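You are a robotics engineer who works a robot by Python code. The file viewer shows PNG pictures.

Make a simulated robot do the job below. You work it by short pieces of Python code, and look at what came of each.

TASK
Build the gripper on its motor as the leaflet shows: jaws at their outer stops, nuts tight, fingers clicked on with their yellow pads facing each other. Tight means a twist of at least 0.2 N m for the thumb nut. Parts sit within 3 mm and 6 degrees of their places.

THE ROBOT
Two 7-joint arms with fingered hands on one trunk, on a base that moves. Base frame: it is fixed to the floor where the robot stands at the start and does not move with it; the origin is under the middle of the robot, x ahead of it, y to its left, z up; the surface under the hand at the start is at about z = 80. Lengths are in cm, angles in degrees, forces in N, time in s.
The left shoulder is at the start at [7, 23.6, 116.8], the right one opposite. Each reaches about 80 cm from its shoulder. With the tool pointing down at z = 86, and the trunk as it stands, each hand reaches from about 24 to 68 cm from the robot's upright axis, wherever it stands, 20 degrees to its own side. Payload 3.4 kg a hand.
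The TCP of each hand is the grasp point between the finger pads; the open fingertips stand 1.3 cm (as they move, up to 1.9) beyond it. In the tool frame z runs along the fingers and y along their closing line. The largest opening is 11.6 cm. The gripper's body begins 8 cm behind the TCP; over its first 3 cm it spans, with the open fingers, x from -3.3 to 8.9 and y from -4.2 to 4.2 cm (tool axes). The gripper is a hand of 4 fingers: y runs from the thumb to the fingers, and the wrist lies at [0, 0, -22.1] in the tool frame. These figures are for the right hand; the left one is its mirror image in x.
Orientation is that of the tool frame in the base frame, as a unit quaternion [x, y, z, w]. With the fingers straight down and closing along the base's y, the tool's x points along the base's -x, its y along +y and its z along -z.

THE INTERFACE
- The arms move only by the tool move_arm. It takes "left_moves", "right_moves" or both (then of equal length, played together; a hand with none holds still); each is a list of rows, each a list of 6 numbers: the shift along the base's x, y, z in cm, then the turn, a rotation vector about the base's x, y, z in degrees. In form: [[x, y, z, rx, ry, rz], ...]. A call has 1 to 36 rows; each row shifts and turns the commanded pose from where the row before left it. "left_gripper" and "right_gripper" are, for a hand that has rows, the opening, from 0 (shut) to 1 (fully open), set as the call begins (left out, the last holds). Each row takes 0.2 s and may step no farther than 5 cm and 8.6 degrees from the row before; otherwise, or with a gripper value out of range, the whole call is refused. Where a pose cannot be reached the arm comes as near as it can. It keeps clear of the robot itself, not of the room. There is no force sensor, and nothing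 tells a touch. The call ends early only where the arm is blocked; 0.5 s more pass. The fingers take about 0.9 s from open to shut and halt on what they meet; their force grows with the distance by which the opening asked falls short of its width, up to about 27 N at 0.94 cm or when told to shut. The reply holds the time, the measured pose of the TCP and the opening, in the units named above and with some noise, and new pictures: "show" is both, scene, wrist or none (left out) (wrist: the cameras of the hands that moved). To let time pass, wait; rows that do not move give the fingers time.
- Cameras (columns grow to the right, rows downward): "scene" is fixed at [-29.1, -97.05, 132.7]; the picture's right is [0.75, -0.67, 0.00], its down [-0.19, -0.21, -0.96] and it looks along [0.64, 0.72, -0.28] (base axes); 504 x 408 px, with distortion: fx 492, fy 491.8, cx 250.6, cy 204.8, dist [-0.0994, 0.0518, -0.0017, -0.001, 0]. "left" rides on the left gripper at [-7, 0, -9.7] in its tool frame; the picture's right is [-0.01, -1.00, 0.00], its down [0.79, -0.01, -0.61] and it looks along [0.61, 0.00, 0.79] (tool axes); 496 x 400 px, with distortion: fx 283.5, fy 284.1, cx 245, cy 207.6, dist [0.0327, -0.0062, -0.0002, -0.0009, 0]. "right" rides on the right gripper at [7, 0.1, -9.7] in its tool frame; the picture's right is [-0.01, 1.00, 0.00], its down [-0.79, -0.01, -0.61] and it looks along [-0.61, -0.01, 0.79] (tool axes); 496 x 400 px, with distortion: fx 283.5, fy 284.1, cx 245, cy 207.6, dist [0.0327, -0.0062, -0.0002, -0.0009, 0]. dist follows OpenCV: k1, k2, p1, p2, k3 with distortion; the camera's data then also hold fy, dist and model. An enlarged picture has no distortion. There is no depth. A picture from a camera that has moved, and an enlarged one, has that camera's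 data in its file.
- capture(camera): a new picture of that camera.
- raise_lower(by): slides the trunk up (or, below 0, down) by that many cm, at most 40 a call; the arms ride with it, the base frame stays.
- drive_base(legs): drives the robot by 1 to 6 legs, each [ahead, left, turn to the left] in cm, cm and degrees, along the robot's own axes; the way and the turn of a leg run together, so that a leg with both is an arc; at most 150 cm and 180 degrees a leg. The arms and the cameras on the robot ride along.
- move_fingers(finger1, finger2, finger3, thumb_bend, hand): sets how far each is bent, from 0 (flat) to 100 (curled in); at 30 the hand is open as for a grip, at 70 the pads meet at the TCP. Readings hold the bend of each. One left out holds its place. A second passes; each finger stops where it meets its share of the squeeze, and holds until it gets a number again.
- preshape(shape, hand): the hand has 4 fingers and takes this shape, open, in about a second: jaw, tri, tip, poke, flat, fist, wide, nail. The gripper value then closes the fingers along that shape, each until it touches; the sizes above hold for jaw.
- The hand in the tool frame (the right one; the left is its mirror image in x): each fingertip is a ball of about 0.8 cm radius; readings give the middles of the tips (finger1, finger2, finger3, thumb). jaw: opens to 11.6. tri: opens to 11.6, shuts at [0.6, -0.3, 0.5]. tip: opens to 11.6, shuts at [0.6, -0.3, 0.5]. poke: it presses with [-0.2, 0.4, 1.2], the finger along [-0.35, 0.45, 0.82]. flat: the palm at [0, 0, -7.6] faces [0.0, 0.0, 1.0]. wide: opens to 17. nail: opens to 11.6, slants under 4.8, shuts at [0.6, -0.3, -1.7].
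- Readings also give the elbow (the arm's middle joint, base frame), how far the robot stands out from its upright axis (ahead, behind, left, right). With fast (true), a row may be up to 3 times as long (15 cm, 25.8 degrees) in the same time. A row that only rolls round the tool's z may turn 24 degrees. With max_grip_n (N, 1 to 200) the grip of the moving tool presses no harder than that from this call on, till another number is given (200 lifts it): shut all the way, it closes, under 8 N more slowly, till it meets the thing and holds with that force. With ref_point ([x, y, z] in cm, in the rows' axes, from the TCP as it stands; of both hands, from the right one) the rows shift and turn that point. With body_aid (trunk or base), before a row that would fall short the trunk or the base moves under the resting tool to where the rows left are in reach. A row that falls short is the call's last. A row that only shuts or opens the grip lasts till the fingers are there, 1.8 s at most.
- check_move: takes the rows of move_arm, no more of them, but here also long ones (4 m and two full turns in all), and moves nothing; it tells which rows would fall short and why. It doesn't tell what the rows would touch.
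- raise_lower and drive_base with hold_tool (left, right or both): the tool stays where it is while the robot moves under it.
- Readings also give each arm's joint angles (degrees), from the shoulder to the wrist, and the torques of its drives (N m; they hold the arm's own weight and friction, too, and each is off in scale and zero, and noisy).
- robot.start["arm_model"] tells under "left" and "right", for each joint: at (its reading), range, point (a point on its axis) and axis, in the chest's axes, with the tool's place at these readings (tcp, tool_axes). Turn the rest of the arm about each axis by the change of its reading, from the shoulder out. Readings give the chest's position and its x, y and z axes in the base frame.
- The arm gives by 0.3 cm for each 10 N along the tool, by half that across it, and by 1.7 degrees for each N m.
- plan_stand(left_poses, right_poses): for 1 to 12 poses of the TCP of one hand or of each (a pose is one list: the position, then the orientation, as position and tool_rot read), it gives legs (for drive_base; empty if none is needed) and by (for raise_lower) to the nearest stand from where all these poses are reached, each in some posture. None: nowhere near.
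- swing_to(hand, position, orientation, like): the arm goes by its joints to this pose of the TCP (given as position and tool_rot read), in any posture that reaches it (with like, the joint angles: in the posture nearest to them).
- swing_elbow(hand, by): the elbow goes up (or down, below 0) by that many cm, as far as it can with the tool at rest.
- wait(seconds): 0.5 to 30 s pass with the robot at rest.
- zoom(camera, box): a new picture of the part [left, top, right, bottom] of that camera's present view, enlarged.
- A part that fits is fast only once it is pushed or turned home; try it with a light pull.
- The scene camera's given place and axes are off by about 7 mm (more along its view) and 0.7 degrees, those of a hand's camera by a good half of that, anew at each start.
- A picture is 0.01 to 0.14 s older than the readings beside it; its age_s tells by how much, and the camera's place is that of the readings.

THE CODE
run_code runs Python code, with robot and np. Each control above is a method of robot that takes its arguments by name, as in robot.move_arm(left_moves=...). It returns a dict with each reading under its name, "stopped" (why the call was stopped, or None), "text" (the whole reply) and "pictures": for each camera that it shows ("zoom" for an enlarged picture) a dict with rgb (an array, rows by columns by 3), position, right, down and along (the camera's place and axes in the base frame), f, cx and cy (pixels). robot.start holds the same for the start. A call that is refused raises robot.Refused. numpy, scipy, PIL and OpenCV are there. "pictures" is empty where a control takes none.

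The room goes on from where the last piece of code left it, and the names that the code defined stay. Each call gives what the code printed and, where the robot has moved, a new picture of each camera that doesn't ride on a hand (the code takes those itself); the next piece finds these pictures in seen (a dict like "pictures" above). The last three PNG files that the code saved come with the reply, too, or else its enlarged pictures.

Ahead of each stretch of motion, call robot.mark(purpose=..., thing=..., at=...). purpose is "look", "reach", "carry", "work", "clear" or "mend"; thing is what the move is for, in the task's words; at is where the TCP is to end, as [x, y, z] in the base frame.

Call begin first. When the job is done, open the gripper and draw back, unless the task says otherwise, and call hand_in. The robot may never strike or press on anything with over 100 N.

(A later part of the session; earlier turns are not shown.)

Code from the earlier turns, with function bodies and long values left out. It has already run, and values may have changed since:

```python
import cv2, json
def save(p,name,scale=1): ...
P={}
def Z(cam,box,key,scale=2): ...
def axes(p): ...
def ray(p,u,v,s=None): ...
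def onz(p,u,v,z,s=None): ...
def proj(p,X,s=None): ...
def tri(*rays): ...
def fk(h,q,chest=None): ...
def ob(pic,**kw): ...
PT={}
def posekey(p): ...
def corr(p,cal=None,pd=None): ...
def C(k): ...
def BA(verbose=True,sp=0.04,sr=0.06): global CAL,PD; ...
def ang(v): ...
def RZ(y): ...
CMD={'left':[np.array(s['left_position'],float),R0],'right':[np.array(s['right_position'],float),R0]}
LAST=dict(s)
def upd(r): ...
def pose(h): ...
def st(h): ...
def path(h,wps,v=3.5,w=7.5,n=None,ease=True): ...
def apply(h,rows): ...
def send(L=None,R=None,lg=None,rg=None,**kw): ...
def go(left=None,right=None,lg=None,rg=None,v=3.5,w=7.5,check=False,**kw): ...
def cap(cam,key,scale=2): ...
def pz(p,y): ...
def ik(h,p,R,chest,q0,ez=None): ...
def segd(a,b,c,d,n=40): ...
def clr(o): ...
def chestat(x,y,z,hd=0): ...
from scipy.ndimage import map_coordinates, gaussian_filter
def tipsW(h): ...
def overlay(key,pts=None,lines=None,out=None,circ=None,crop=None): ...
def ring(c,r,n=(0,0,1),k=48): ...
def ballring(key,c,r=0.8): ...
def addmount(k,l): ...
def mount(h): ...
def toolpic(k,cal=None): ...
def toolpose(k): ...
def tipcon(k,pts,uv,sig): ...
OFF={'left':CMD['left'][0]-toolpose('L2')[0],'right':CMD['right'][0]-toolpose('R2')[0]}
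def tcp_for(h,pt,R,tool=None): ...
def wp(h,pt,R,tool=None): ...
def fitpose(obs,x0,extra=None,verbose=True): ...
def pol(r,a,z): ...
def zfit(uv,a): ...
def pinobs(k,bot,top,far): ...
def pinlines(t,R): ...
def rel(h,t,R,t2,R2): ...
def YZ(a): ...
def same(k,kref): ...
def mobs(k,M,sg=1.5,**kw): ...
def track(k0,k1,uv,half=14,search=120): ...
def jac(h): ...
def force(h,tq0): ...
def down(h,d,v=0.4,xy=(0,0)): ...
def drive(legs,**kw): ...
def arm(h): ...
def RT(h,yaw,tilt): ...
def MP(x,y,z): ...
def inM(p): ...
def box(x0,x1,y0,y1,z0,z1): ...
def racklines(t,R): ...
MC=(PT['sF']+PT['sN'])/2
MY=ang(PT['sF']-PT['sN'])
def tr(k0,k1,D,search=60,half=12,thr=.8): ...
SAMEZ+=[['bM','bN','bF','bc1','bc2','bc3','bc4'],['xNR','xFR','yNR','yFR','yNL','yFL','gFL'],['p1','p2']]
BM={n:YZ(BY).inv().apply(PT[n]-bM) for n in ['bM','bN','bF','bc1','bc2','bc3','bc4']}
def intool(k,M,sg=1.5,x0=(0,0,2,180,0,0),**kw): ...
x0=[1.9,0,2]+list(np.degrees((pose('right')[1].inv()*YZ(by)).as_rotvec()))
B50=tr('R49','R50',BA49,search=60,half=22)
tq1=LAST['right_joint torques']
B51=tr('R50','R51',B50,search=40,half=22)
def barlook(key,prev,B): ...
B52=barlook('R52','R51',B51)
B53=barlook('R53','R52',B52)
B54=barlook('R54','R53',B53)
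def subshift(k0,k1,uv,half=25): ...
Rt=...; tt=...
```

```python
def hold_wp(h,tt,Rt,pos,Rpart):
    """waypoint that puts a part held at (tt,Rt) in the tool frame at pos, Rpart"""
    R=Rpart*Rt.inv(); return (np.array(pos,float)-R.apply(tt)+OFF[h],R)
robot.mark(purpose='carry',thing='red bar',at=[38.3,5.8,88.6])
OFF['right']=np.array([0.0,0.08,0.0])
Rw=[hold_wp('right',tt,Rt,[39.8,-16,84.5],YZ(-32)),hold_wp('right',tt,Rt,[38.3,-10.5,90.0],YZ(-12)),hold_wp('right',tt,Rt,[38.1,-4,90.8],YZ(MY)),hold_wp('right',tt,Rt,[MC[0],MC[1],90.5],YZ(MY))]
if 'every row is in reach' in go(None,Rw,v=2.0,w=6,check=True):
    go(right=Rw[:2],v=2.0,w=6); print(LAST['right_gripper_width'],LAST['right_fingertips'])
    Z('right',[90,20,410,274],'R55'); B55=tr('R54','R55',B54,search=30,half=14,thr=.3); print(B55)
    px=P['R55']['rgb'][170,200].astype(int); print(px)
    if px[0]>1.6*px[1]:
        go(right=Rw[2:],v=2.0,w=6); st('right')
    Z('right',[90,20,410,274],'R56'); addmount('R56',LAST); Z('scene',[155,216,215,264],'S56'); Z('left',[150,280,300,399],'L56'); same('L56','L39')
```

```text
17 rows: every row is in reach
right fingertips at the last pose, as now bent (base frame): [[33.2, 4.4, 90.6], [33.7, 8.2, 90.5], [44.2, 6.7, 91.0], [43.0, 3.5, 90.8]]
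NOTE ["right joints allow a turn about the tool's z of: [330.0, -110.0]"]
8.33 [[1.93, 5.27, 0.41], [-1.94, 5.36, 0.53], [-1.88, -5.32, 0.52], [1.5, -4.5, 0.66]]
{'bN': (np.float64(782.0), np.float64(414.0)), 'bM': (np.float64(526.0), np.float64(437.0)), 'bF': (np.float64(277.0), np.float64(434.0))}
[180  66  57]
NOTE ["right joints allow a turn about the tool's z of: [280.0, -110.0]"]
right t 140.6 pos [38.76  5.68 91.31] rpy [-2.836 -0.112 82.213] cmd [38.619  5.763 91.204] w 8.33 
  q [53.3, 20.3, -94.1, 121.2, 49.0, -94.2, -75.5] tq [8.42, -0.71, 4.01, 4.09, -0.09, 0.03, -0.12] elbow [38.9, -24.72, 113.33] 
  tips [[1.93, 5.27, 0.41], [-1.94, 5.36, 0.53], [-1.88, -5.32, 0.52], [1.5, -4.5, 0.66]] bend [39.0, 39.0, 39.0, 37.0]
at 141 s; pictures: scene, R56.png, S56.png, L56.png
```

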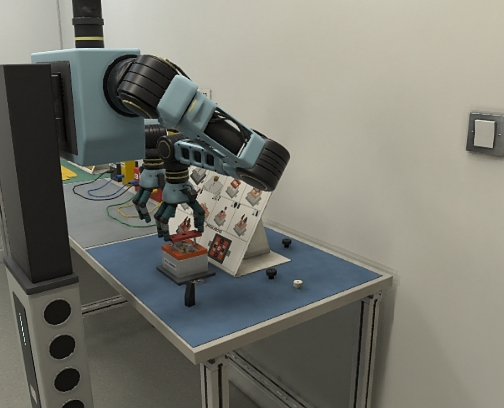

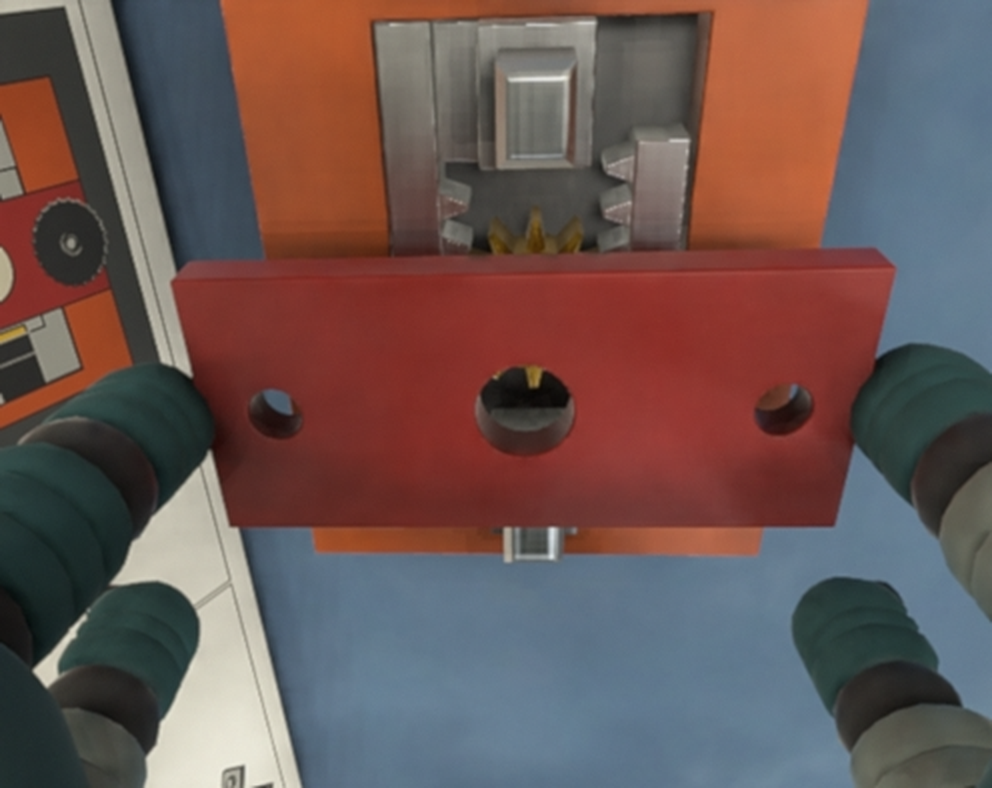

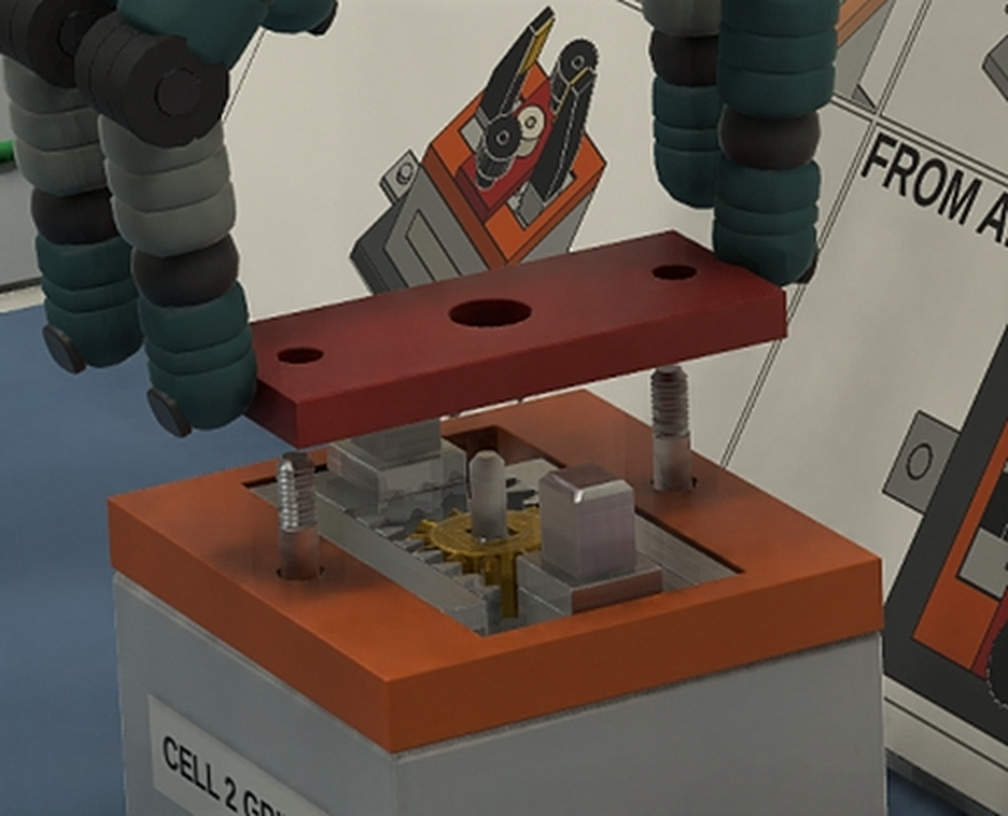

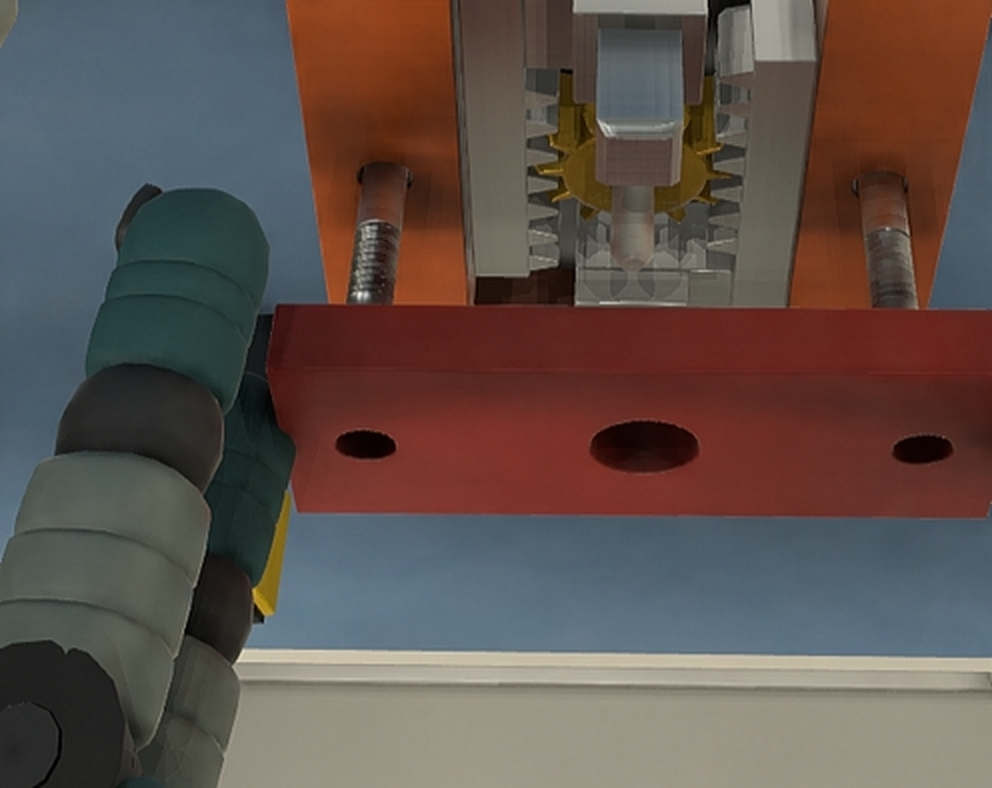

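```python
S_=dict(bN=(300,355),bM=(490,312),bF=(674,272),bc1=(297,401),bc4=(784,290),bc3=(674,230)); L_=dict(bN=(365,444),bM=(644,446),bF=(922,449),bc2=(269,368),bc1=(296,512))
def partfit(o,x0):
    t,R=fitpose(o,x0); print('in motor frame',inM(t),(YZ(MY).inv()*R).as_euler('xyz',degrees=True)); return t,R
t,Rb=partfit(mobs('S56',BM,**S_)+mobs('L56',BM,**L_),list(MP(0,0,90.5))+[0,0,-6])
go(right=[rel('right',t,Rb,MP(0,0,90.05),YZ(MY))],v=0.3,w=1.5); st('right')
Z('scene',[155,216,215,264],'S57'); Z('left',[150,280,300,399],'L57'); same('L57','L39')
S2=tr('S56','S57',{k:S_[k] for k in ('bN','bM','bF')},search=50,half=16); L2_=tr('L56','L57',{k:L_[k] for k in ('bN','bM','bF')},search=60,half=22); print(S2,L2_)
t,Rb=partfit(mobs('S57',BM,**S2)+mobs('L57',BM,**L2_),list(MP(0,0,90.1))+[0,0,-6])
```

```text
rms 0.85 sd [0.009 0.014 0.007 0.369 0.123 0.182]
in motor frame [ 0.141 -0.073 90.68 ] [ 1.127  0.275 -0.318]
NOTE ["right joints allow a turn about the tool's z of: [310.0, -110.0]"]
right t 141.7 pos [38.43  5.77 90.63] rpy [-3.307  0.923 82.593] cmd [38.475  5.866 90.54 ] w 8.33 
  q [53.0, 19.3, -95.4, 119.9, 47.9, -94.3, -75.4] tq [8.67, -1.4, 3.98, 3.65, -0.1, -0.14, -0.12] elbow [38.88, -24.17, 112.88] 
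  tips [[1.93, 5.27, 0.41], [-1.94, 5.36, 0.53], [-1.88, -5.32, 0.52], [1.5, -4.5, 0.66]] bend [39.0, 39.0, 39.0, 37.0]
{'bN': (np.float64(292.0), np.float64(403.0)), 'bM': (np.float64(482.0), np.float64(358.0)), 'bF': (np.float64(664.0), np.float64(316.0))} {'bN': (np.float64(359.0), np.float64(384.0)), 'bM': (np.float64(631.0), np.float64(386.0)), 'bF': (np.float64(902.0), np.float64(389.0))}
rms 0.62 sd [  0.011   0.022   0.012 561.056  27.379  22.874]
in motor frame [-0.028 -0.057 89.955] [-125.138   -0.099    0.485]
at 142 s; pictures: scene, S57.png, L57.png
```

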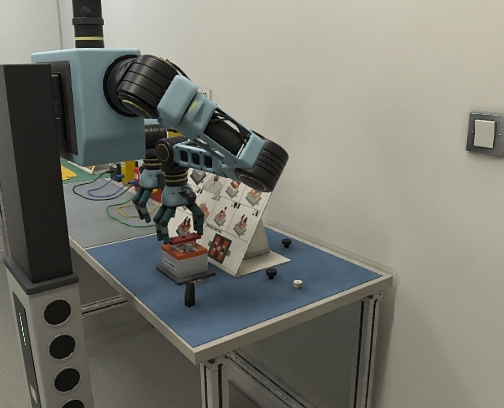

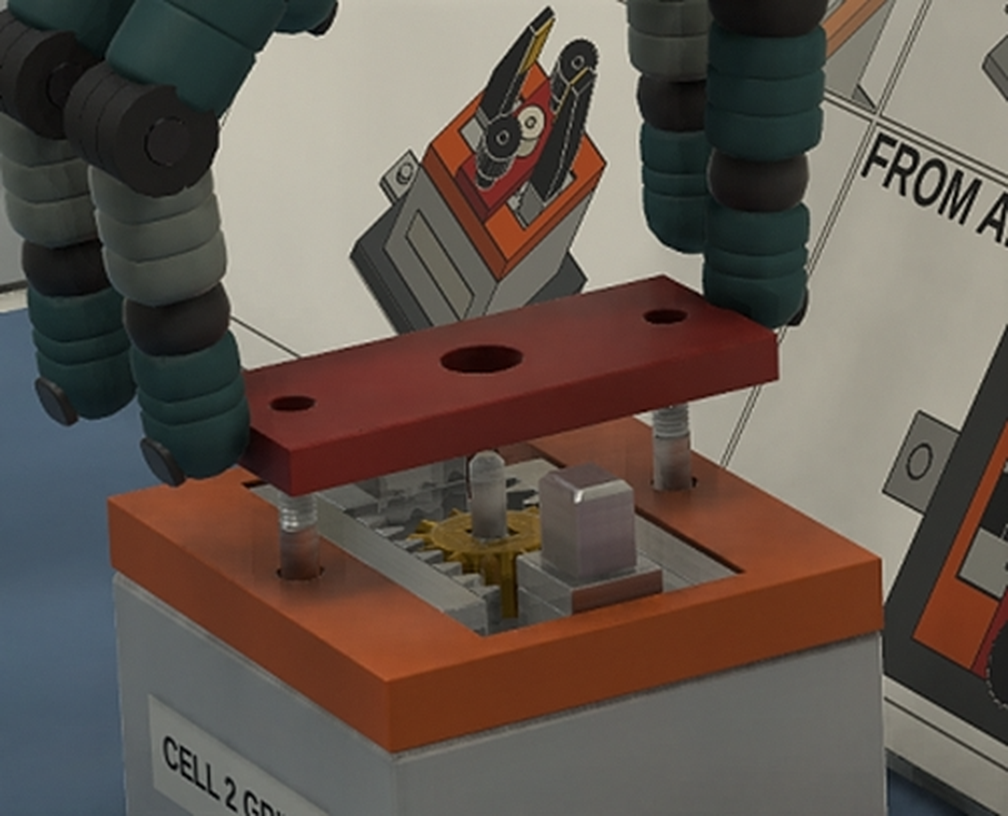

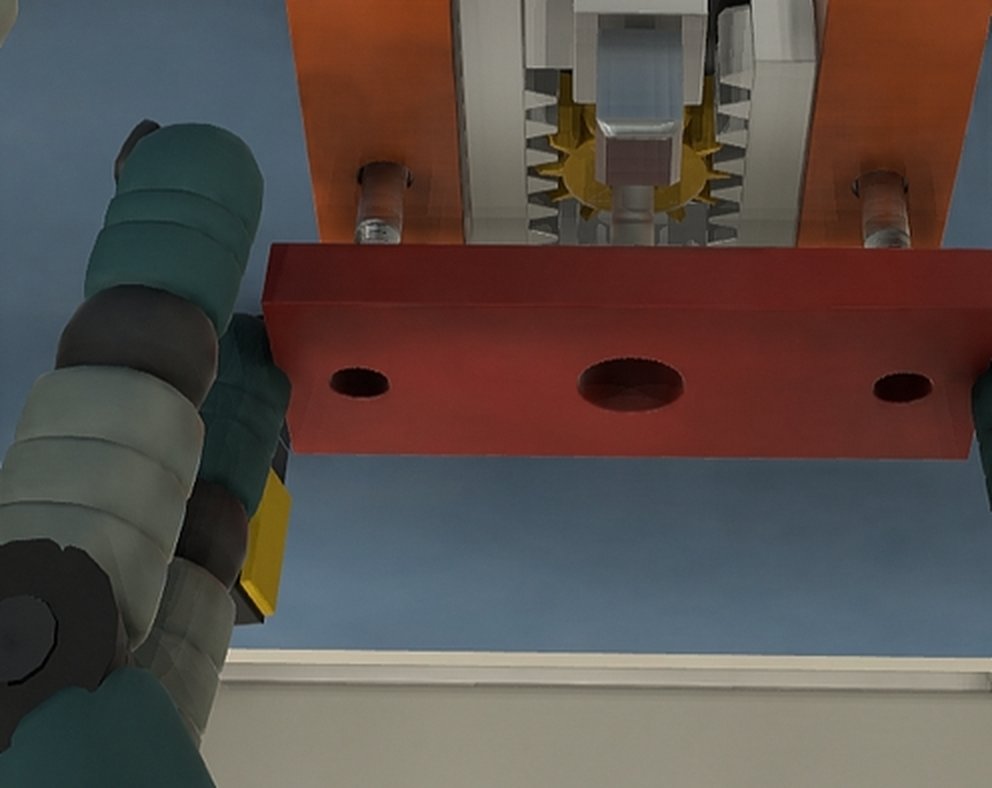

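```python
robot.mark(purpose='work',thing='red bar onto the studs',at=(pose('right')[0]-[0,0,2.05]).tolist())
tq0=LAST['right_joint torques']; z0=pose('right')[0][2]
down('right',0.7,0.2,(0.02,0.04)); F=force('right',tq0); print(F,pose('right')[0][2]-z0)
Z('scene',[155,216,215,264],'S58'); S3=tr('S57','S58',dict(bM=S2['bM'],c=(290,450),d=(777,335)),search=60,half=14,thr=.5); print(S3)
if F[2]<4 and S3['bM'][1]-S2['bM'][1]>32:
    down('right',1.38,0.35); print(force('right',tq0),pose('right')[0][2]-z0)
    Z('scene',[155,222,215,270],'S59'); Z('left',[150,265,300,384],'L59'); same('L59','L39')
```

```text
NOTE ["right joints allow a turn about the tool's z of: [280.0, -110.0]"]
[1.029 0.819 0.343] -0.6299999999999955
{'bM': (np.float64(484.0), np.float64(392.0)), 'c': (np.float64(293.0), np.float64(483.0)), 'd': (np.float64(780.0), np.float64(367.0))}
NOTE ["right joints allow a turn about the tool's z of: [280.0, -120.0]"]
[0.319 1.205 3.744] -1.8699999999999903
at 144 s; pictures: scene, S58.png, S59.png, L59.png
```

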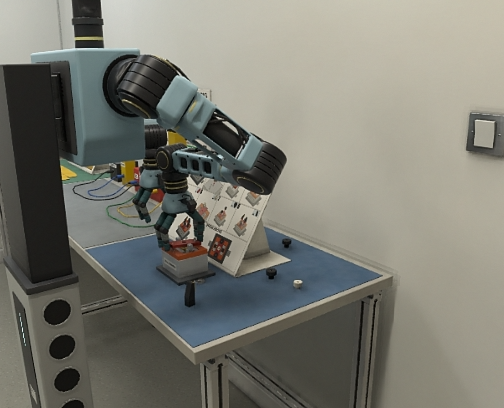

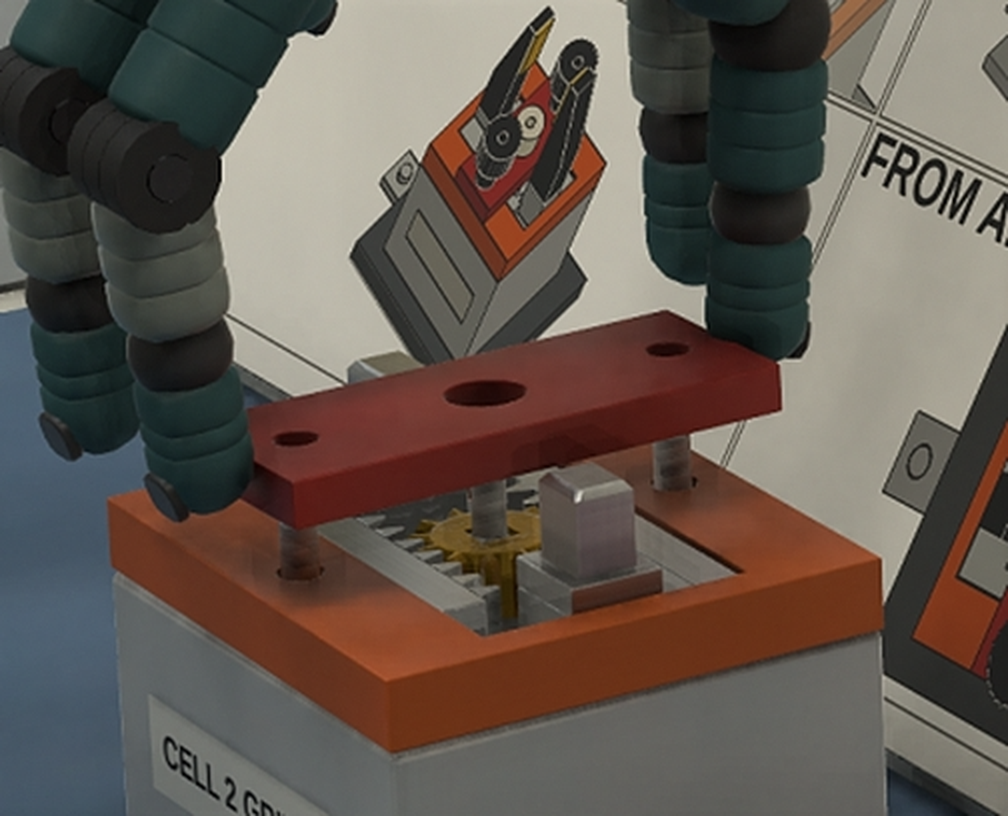

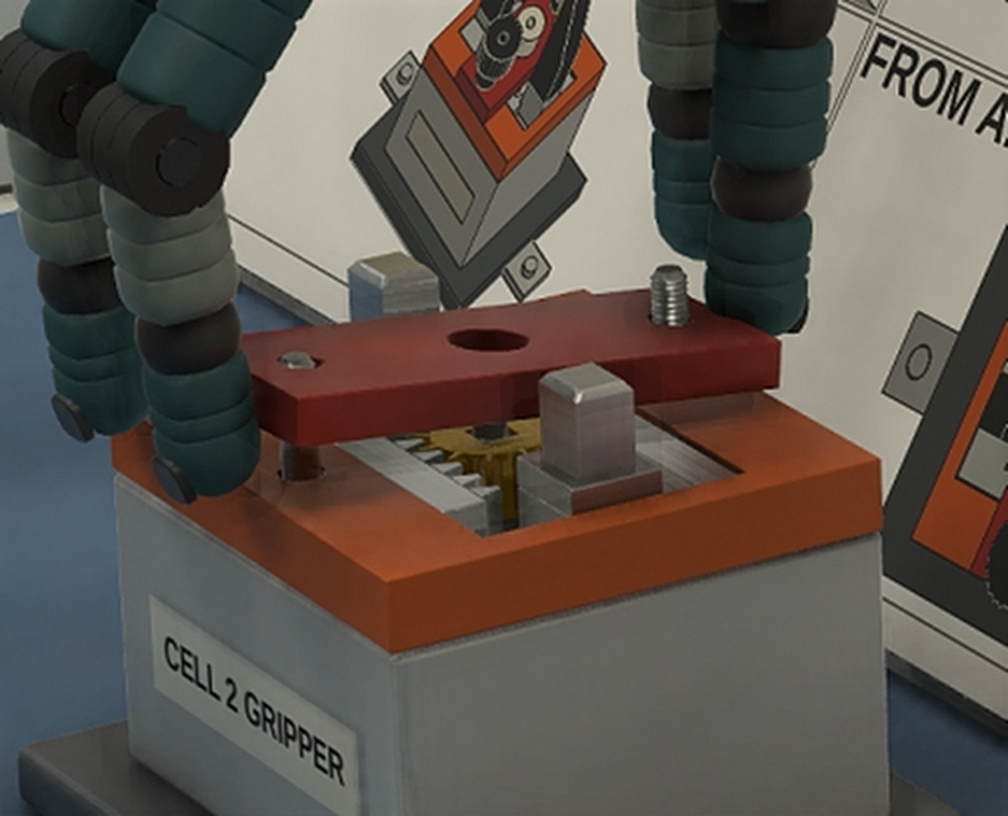

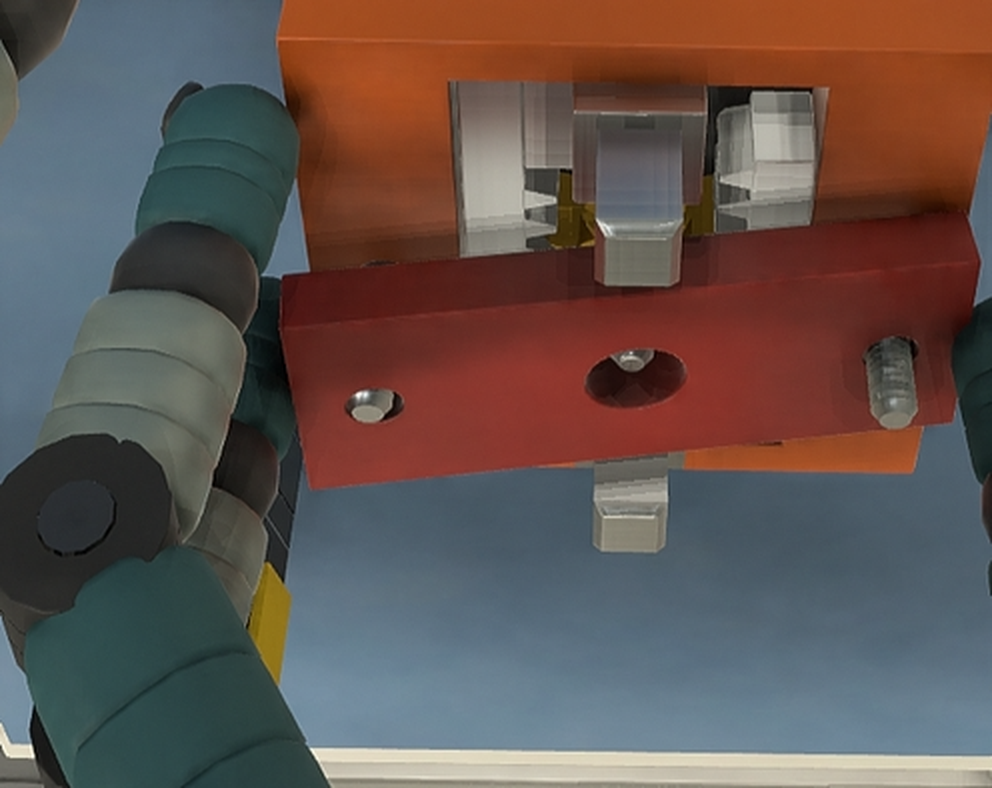

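```python
print(LAST['right_fingertips'],pose('right')[0])
robot.mark(purpose='mend',thing='red bar',at=pose('right')[0].tolist())
send(R=[[0]*6,[0,0,0.1,0,0,0],[0,0,0.1,0,0,0]],rg=0.92); st('right')
Z('scene',[155,222,215,270],'S60'); Z('left',[150,265,300,384],'L60'); same('L60','L39')
```

```text
[[1.93, 5.4, 0.33], [-1.94, 5.36, 0.53], [-1.88, -5.32, 0.52], [1.41, -4.37, 0.7]] [38.69  5.73 88.76]
NOTE ["right joints allow a turn about the tool's z of: [280.0, -120.0]"]
right t 145.7 pos [38.58  5.7  88.76] rpy [-3.221  0.847 82.596] cmd [38.495  5.906 88.66 ] w 10.64 
  q [51.8, 19.2, -97.1, 117.4, 45.9, -91.8, -76.2] tq [8.88, -1.45, 3.88, 4.28, 0.02, -0.09, -0.08] elbow [38.52, -24.22, 112.7] 
  tips [[1.85, 6.22, 0.5], [-1.92, 6.19, 0.52], [-1.9, -6.18, 0.49], [1.91, -6.14, 0.49]] bend [33.0, 33.0, 33.0, 34.0]
at 146 s; pictures: scene, S60.png, L60.png
```

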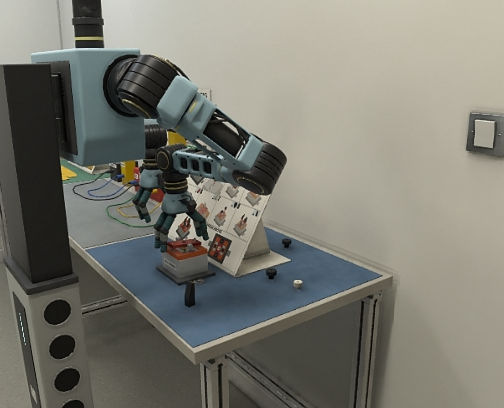

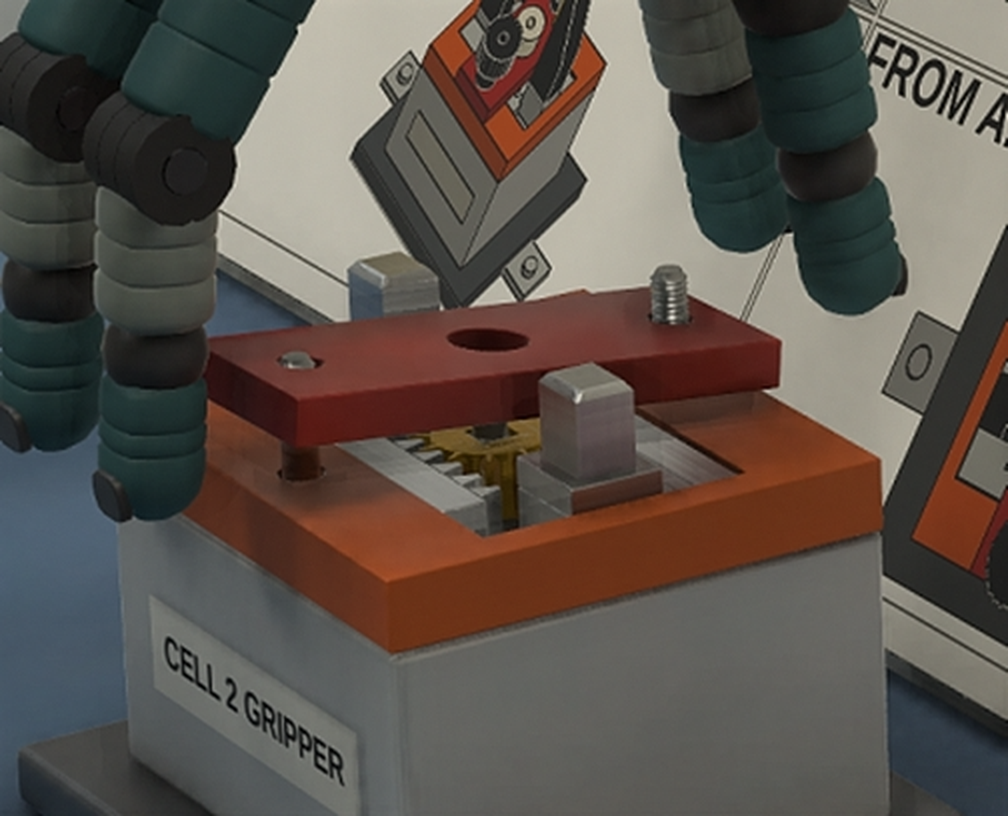

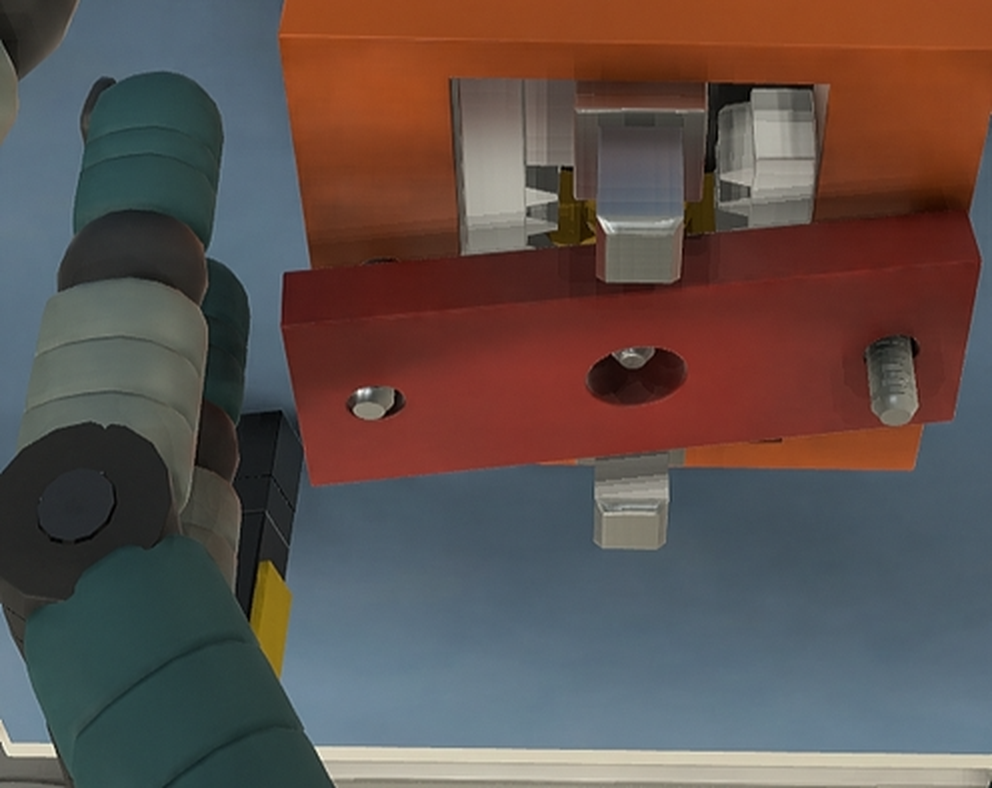

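```python
OFF['right']=np.array([-0.05,0.15,-0.05]); Rr=RZ(MY+90)
robot.mark(purpose='work',thing='press the red bar flat',at=tcp_for('right',MP(0,0,88.75),Rr).tolist())
go(right=[wp('right',MP(0,0,90.5),Rr)],v=1.2,w=3)
send(R=[[0]*6],rg=0.19); st('right')
tq0=LAST['right_joint torques']; z0=pose('right')[0][2]
down('right',1.25,0.3); print(force('right',tq0),pose('right')[0][2]-z0)
Z('scene',[155,222,215,270],'S61'); Z('left',[150,265,300,384],'L61'); same('L61','L39')
```

```text
NOTE ["right joints allow a turn about the tool's z of: [280.0, -110.0]"]
NOTE ["right joints allow a turn about the tool's z of: [280.0, -110.0]"]
right t 148.9 pos [38.31  5.85 90.99] rpy [-0.4   -0.102 83.924] cmd [38.196  6.093 90.95 ] w 2.02 
  q [53.1, 19.9, -93.9, 119.7, 51.2, -93.1, -78.0] tq [8.89, -1.17, 4.1, 3.7, -0.02, -0.04, -0.13] elbow [38.96, -24.76, 113.32] 
  tips [[1.95, 1.71, 0.35], [-1.91, 1.87, 0.44], [-1.89, -1.81, 0.49], [1.91, -1.82, 0.52]] bend [63.0, 63.0, 63.0, 63.0]
NOTE ["right joints allow a turn about the tool's z of: [290.0, -110.0]"]
[ 0.063  1.295 -0.769] -1.039999999999992
at 150 s; pictures: scene, S61.png, L61.png
```

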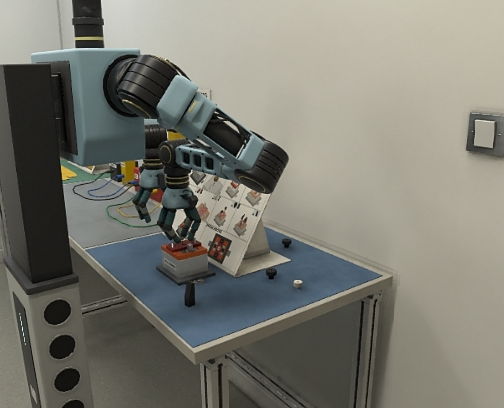

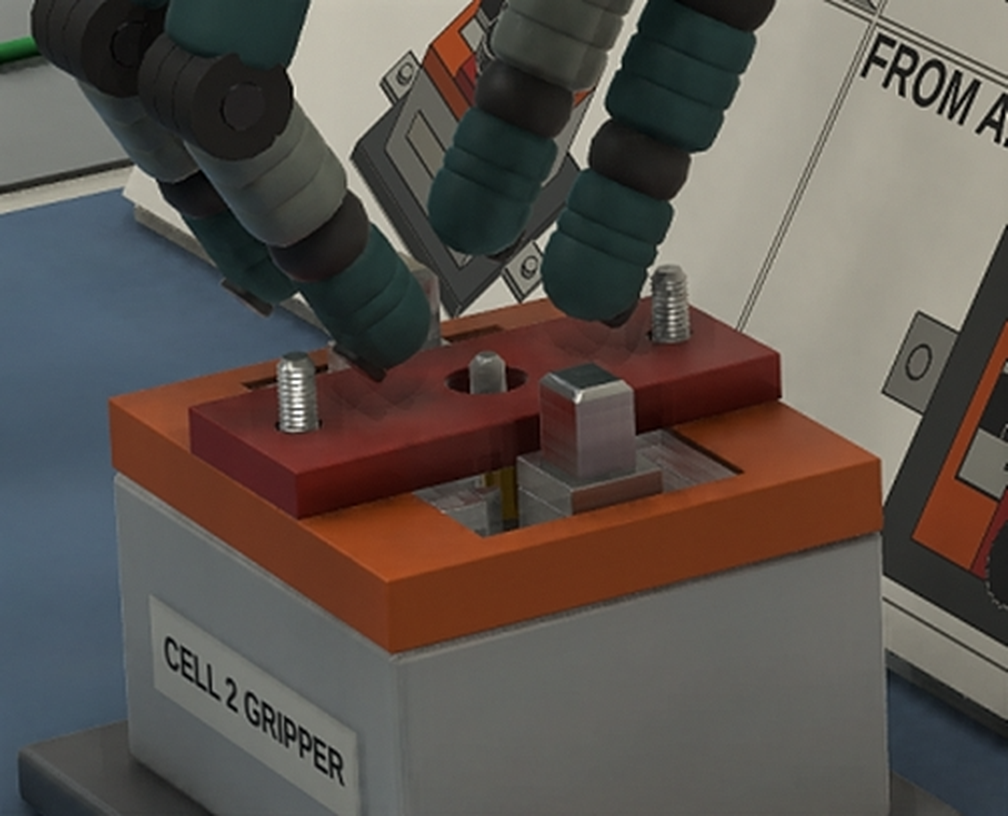

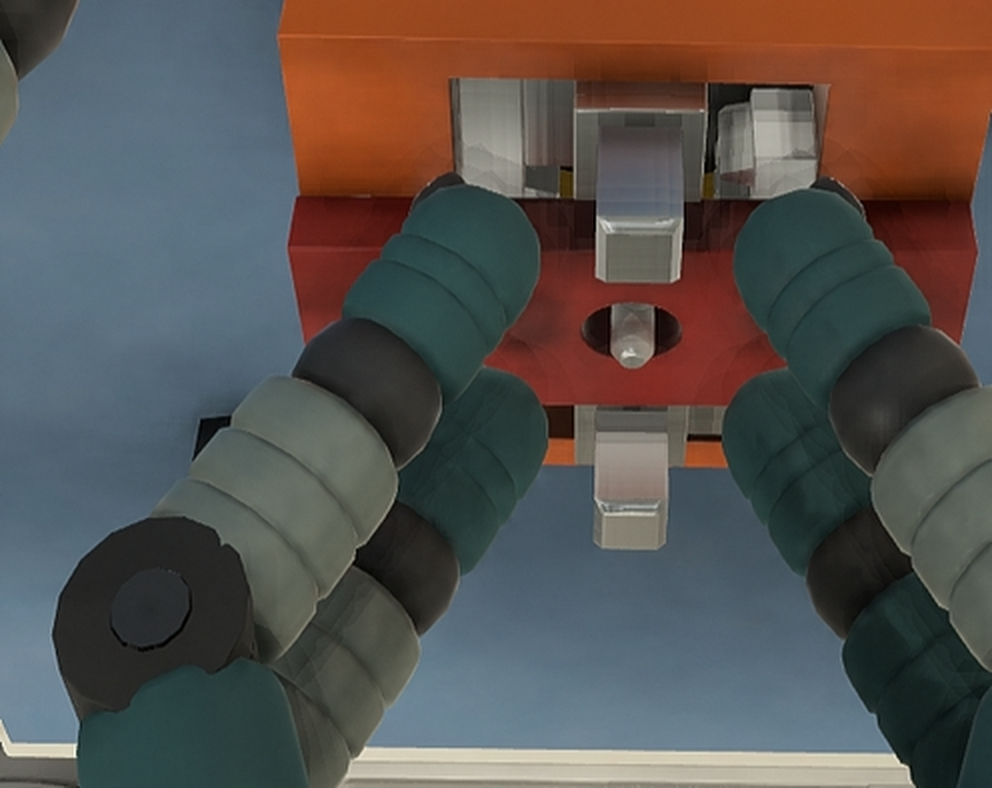

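```python
cp=PT['cap']; print(cp); Rr=RZ(39)
robot.mark(purpose='reach',thing='white cap',at=tcp_for('right',[cp[0],cp[1],81.4],Rr).tolist())
OFF['right']=np.array([-0.1,0.15,-0.1])
Rw=[(CMD['right'][0]+[0,0,2.2],CMD['right'][1]),wp('right',[41,-10,91.5],RZ(65)),wp('right',[cp[0]-1,cp[1]+0.5,87],Rr),wp('right',[cp[0],cp[1],83.5],Rr)]
if 'every row is in reach' in go(None,Rw,check=True):
    go(right=Rw[:1],v=1.2); go(right=Rw[1:],rg=0.33,v=3); st('right')
    Z('right',[160,40,340,240],'R62'); addmount('R62',LAST); Z('scene',[155,222,215,270],'S62'); Z('left',[150,265,300,384],'L62')
```

```text
[ 53.086 -22.788  81.649]
13 rows: every row is in reach
right fingertips at the last pose, as now bent (base frame): [[51.8, -21.4, 83.5], [54.8, -19.0, 83.4], [57.1, -21.8, 83.5], [54.2, -24.3, 83.5]]
NOTE ["right joints allow a turn about the tool's z of: [270.0, -110.0]"]
NOTE ["right joints allow a turn about the tool's z of: [320.0, -80.0]"]
right t 155.6 pos [ 54.53 -21.66  83.97] rpy [-0.146 -0.07  38.899] cmd [ 54.463 -21.442  83.9  ] w 3.78 
  q [50.2, 53.6, -80.8, 95.3, 63.5, -69.5, -88.2] tq [9.93, 4.28, 4.43, 2.9, -0.08, -0.1, -0.09] elbow [31.17, -37.95, 118.05] 
  tips [[1.8, 2.74, 0.52], [-1.91, 2.7, 0.54], [-1.89, -2.71, 0.51], [1.92, -2.79, 0.52]] bend [57.0, 57.0, 57.0, 57.0]
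at 156 s; pictures: scene, R62.png, S62.png, L62.png
```

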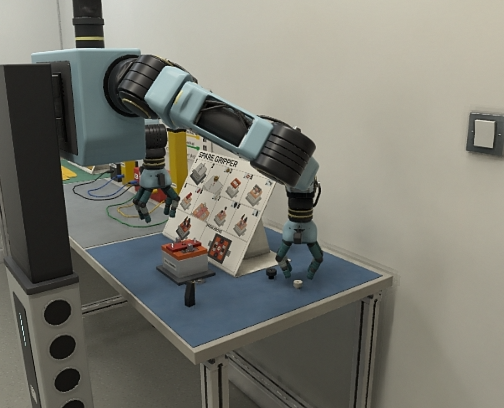

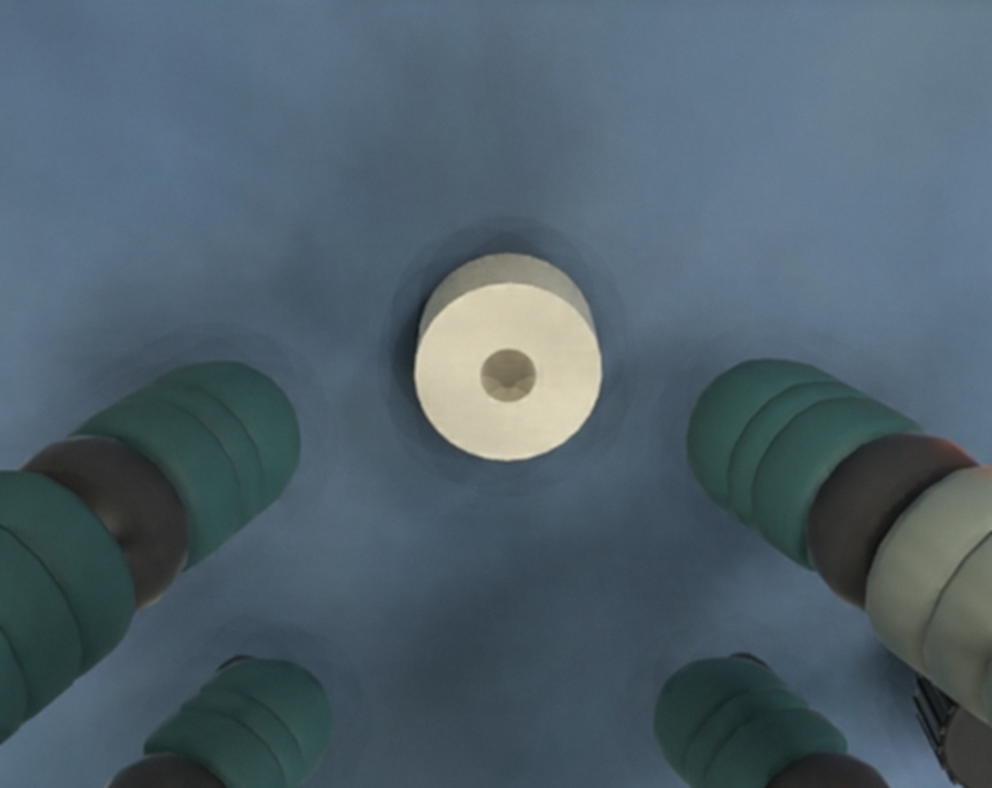

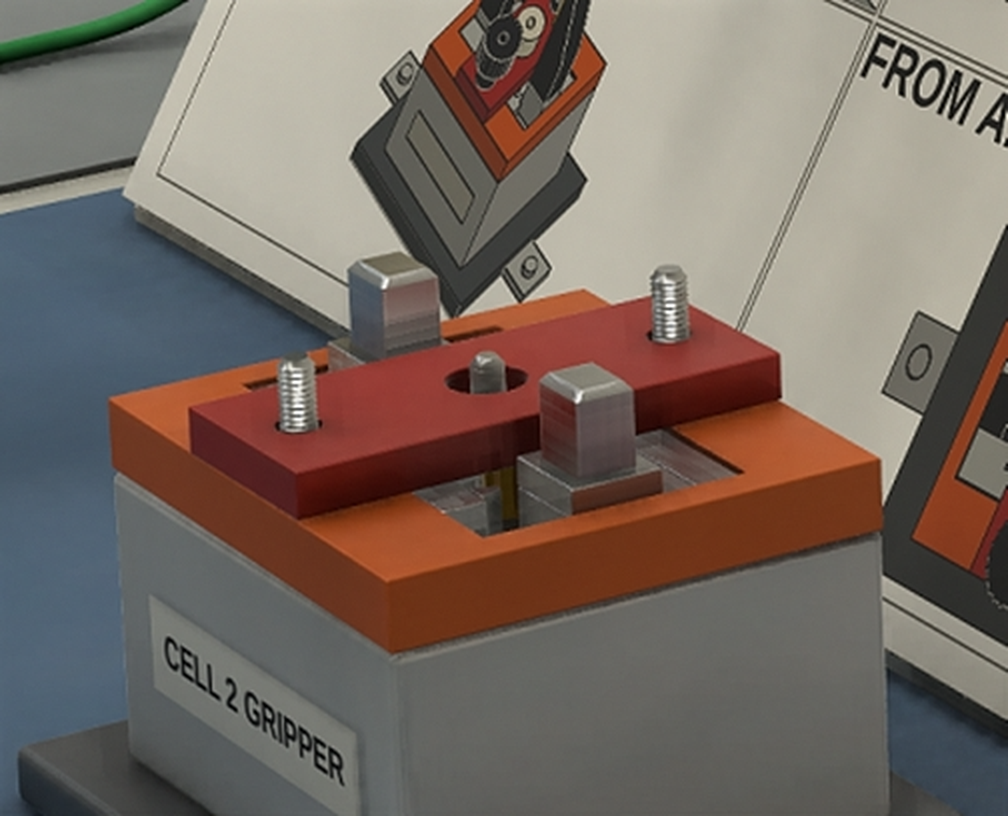

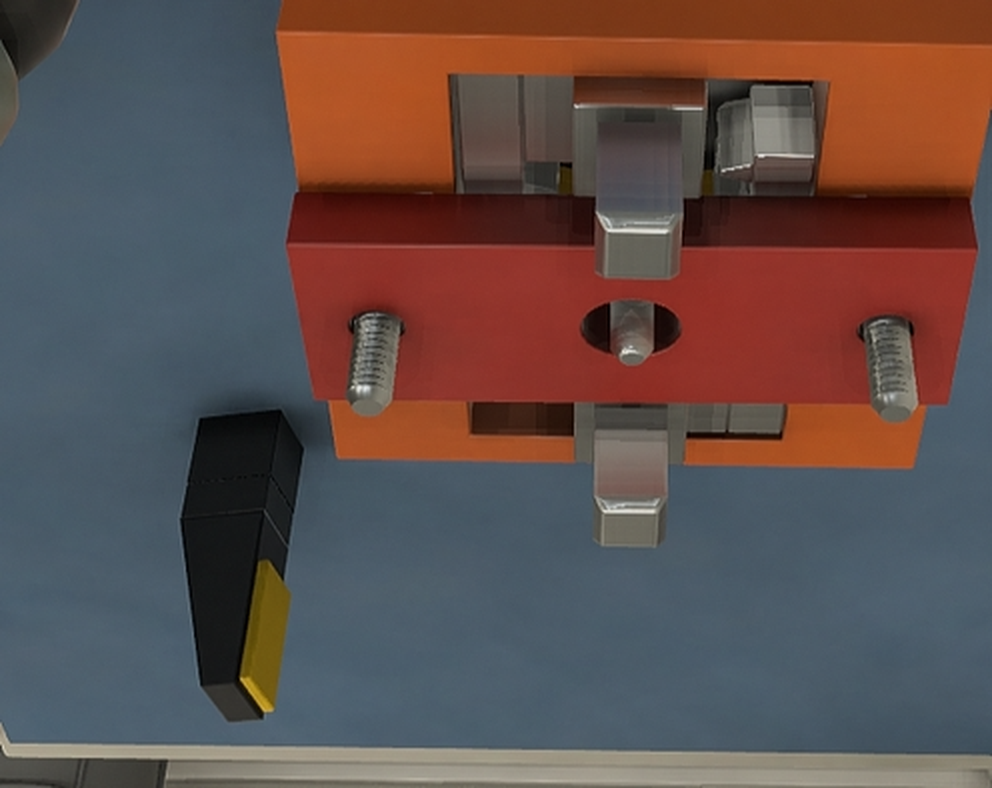

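```python
ob('L62',sN=(368,407,2),sF=(895,413,2),sh=(631,358,2),p1=(638,256,3),p2=(629,528,3),barM=(631,327,2),barNL=(287,243,2),barFL=(978,250,2),barNR=(314,400),barFR=(949,404))
ob('S62',sN=(294,357,2.5),sF=(668,270,2.5),sh=(486,356,2.5),barM=(487,380,2),barNL=(189,409),barNR=(298,474),barFR=(780,353))
ob('R62',cap=(508.5,375,2)); SAMEZ+=[['barM','barNL','barNR','barFR','barFL']]
BA(False,sp=.09,sr=.1); cp=PT['cap']; print(cp,inM(PT['barM']),inM(PT['sh']))
print('dia',np.linalg.norm(onz(C('R62'),415,372,cp[2])-onz(C('R62'),602,372,cp[2])),'bore',np.linalg.norm(onz(C('R62'),481,375,cp[2])-onz(C('R62'),536,375,cp[2])))
o,d=ray(C('R62'),510,253); e=onz(C('R62'),510,283,cp[2]); print('head bottom',tri((o,d),(e,np.array([0,0,1.]))))
OFF['right']=CMD['right'][0]-toolpose('R62')[0]; print(OFF['right'])
go(right=[wp('right',[cp[0],cp[1],cp[2]-0.33],Rr)],v=0.8); st('right')
Z('right',[160,80,340,240],'R63'); addmount('R63',LAST); overlay('R63',[pose('right')[0]],[ring(toolpose('R63')[0]+toolpose('R63')[1].apply([1.9,0,0.5-0.33]),1.05)])
```

```text
[ 53.066 -22.781  81.633] [-0.007  0.027 87.881] [-0.002  0.007 88.288]
dia 2.093494879576219 bore 0.6167790274908591
head bottom (array([ 52.246, -23.417,  80.639]), [0.009, 0.009])
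[-0.079  0.305  0.021]
NOTE ["right joints allow a turn about the tool's z of: [320.0, -80.0]"]
right t 157.0 pos [ 54.61 -21.48  81.92] rpy [-0.146 -0.07  38.899] cmd [ 54.463 -21.28   81.824] w 3.78 
  q [50.8, 51.7, -84.0, 92.0, 63.4, -66.4, -88.2] tq [10.18, 3.07, 4.5, 2.22, -0.07, 0.03, -0.09] elbow [31.56, -37.24, 117.25] 
  tips [[1.8, 2.74, 0.52], [-1.91, 2.7, 0.54], [-1.89, -2.71, 0.51], [1.92, -2.79, 0.52]] bend [57.0, 57.0, 57.0, 57.0]
at 157 s; pictures: scene, R63.png, R63_o.png
```

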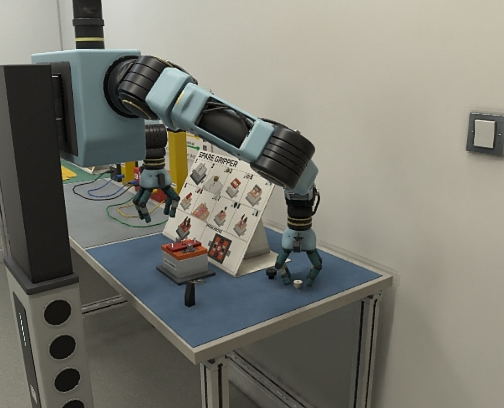

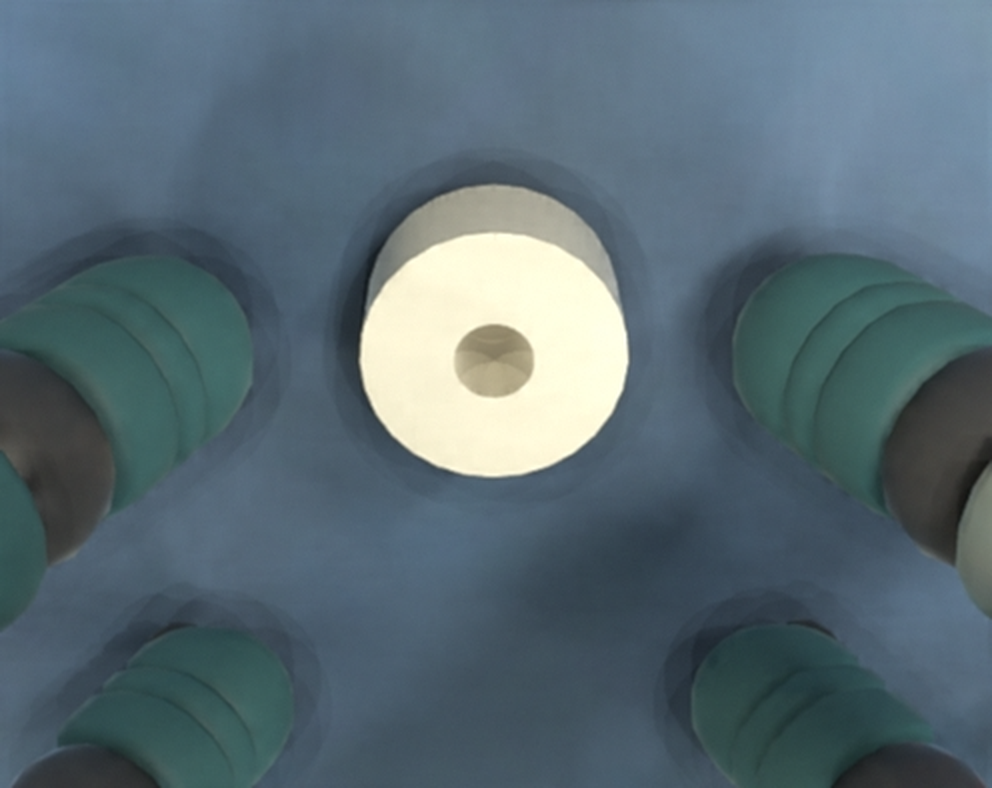

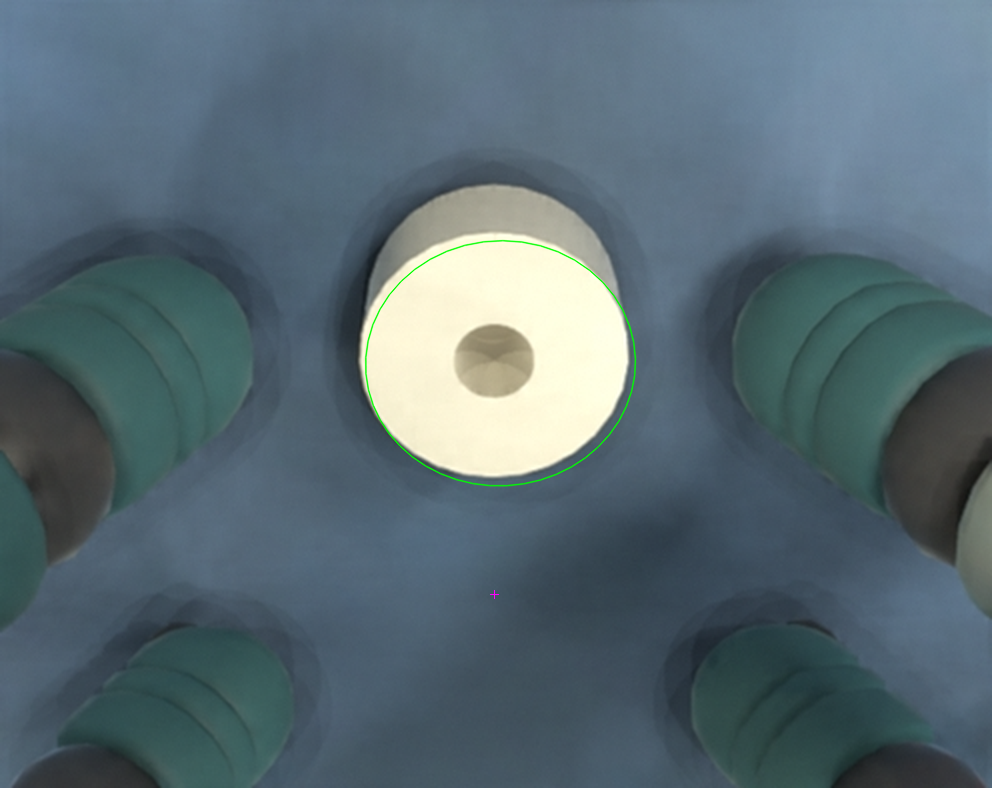

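```python
print(st('right')); print(st('left'))
Z('right',[160,80,340,240],'R64')
```

```text
right t 157.0 pos [ 54.61 -21.48  81.92] rpy [-0.146 -0.07  38.899] cmd [ 54.463 -21.28   81.824] w 3.78 
  q [50.8, 51.7, -84.0, 92.0, 63.4, -66.4, -88.2] tq [10.18, 3.07, 4.5, 2.22, -0.07, 0.03, -0.09] elbow [31.56, -37.24, 117.25] 
  tips [[1.8, 2.74, 0.52], [-1.91, 2.7, 0.54], [-1.89, -2.71, 0.51], [1.92, -2.79, 0.52]] bend [57.0, 57.0, 57.0, 57.0]
None
left t 157.0 pos [39.58 19.16 92.59] rpy [ 0.068  0.247 83.676] cmd [39.68  19.373 92.79 ] w 5.79 
  q [93.7, 42.3, -129.1, 139.1, -117.8, 64.6, 99.9] tq [7.32, 0.24, 3.34, 1.67, -0.15, 0.05, 0.21] elbow [44.39, 46.11, 129.08] 
  tips [[-1.98, 3.74, 0.43], [2.02, 3.71, 0.51], [1.84, -3.58, 0.45], [-1.73, -3.75, 0.51]] bend [50.0, 50.0, 50.0, 51.0]
None
at 157 s; pictures: R64.png
```

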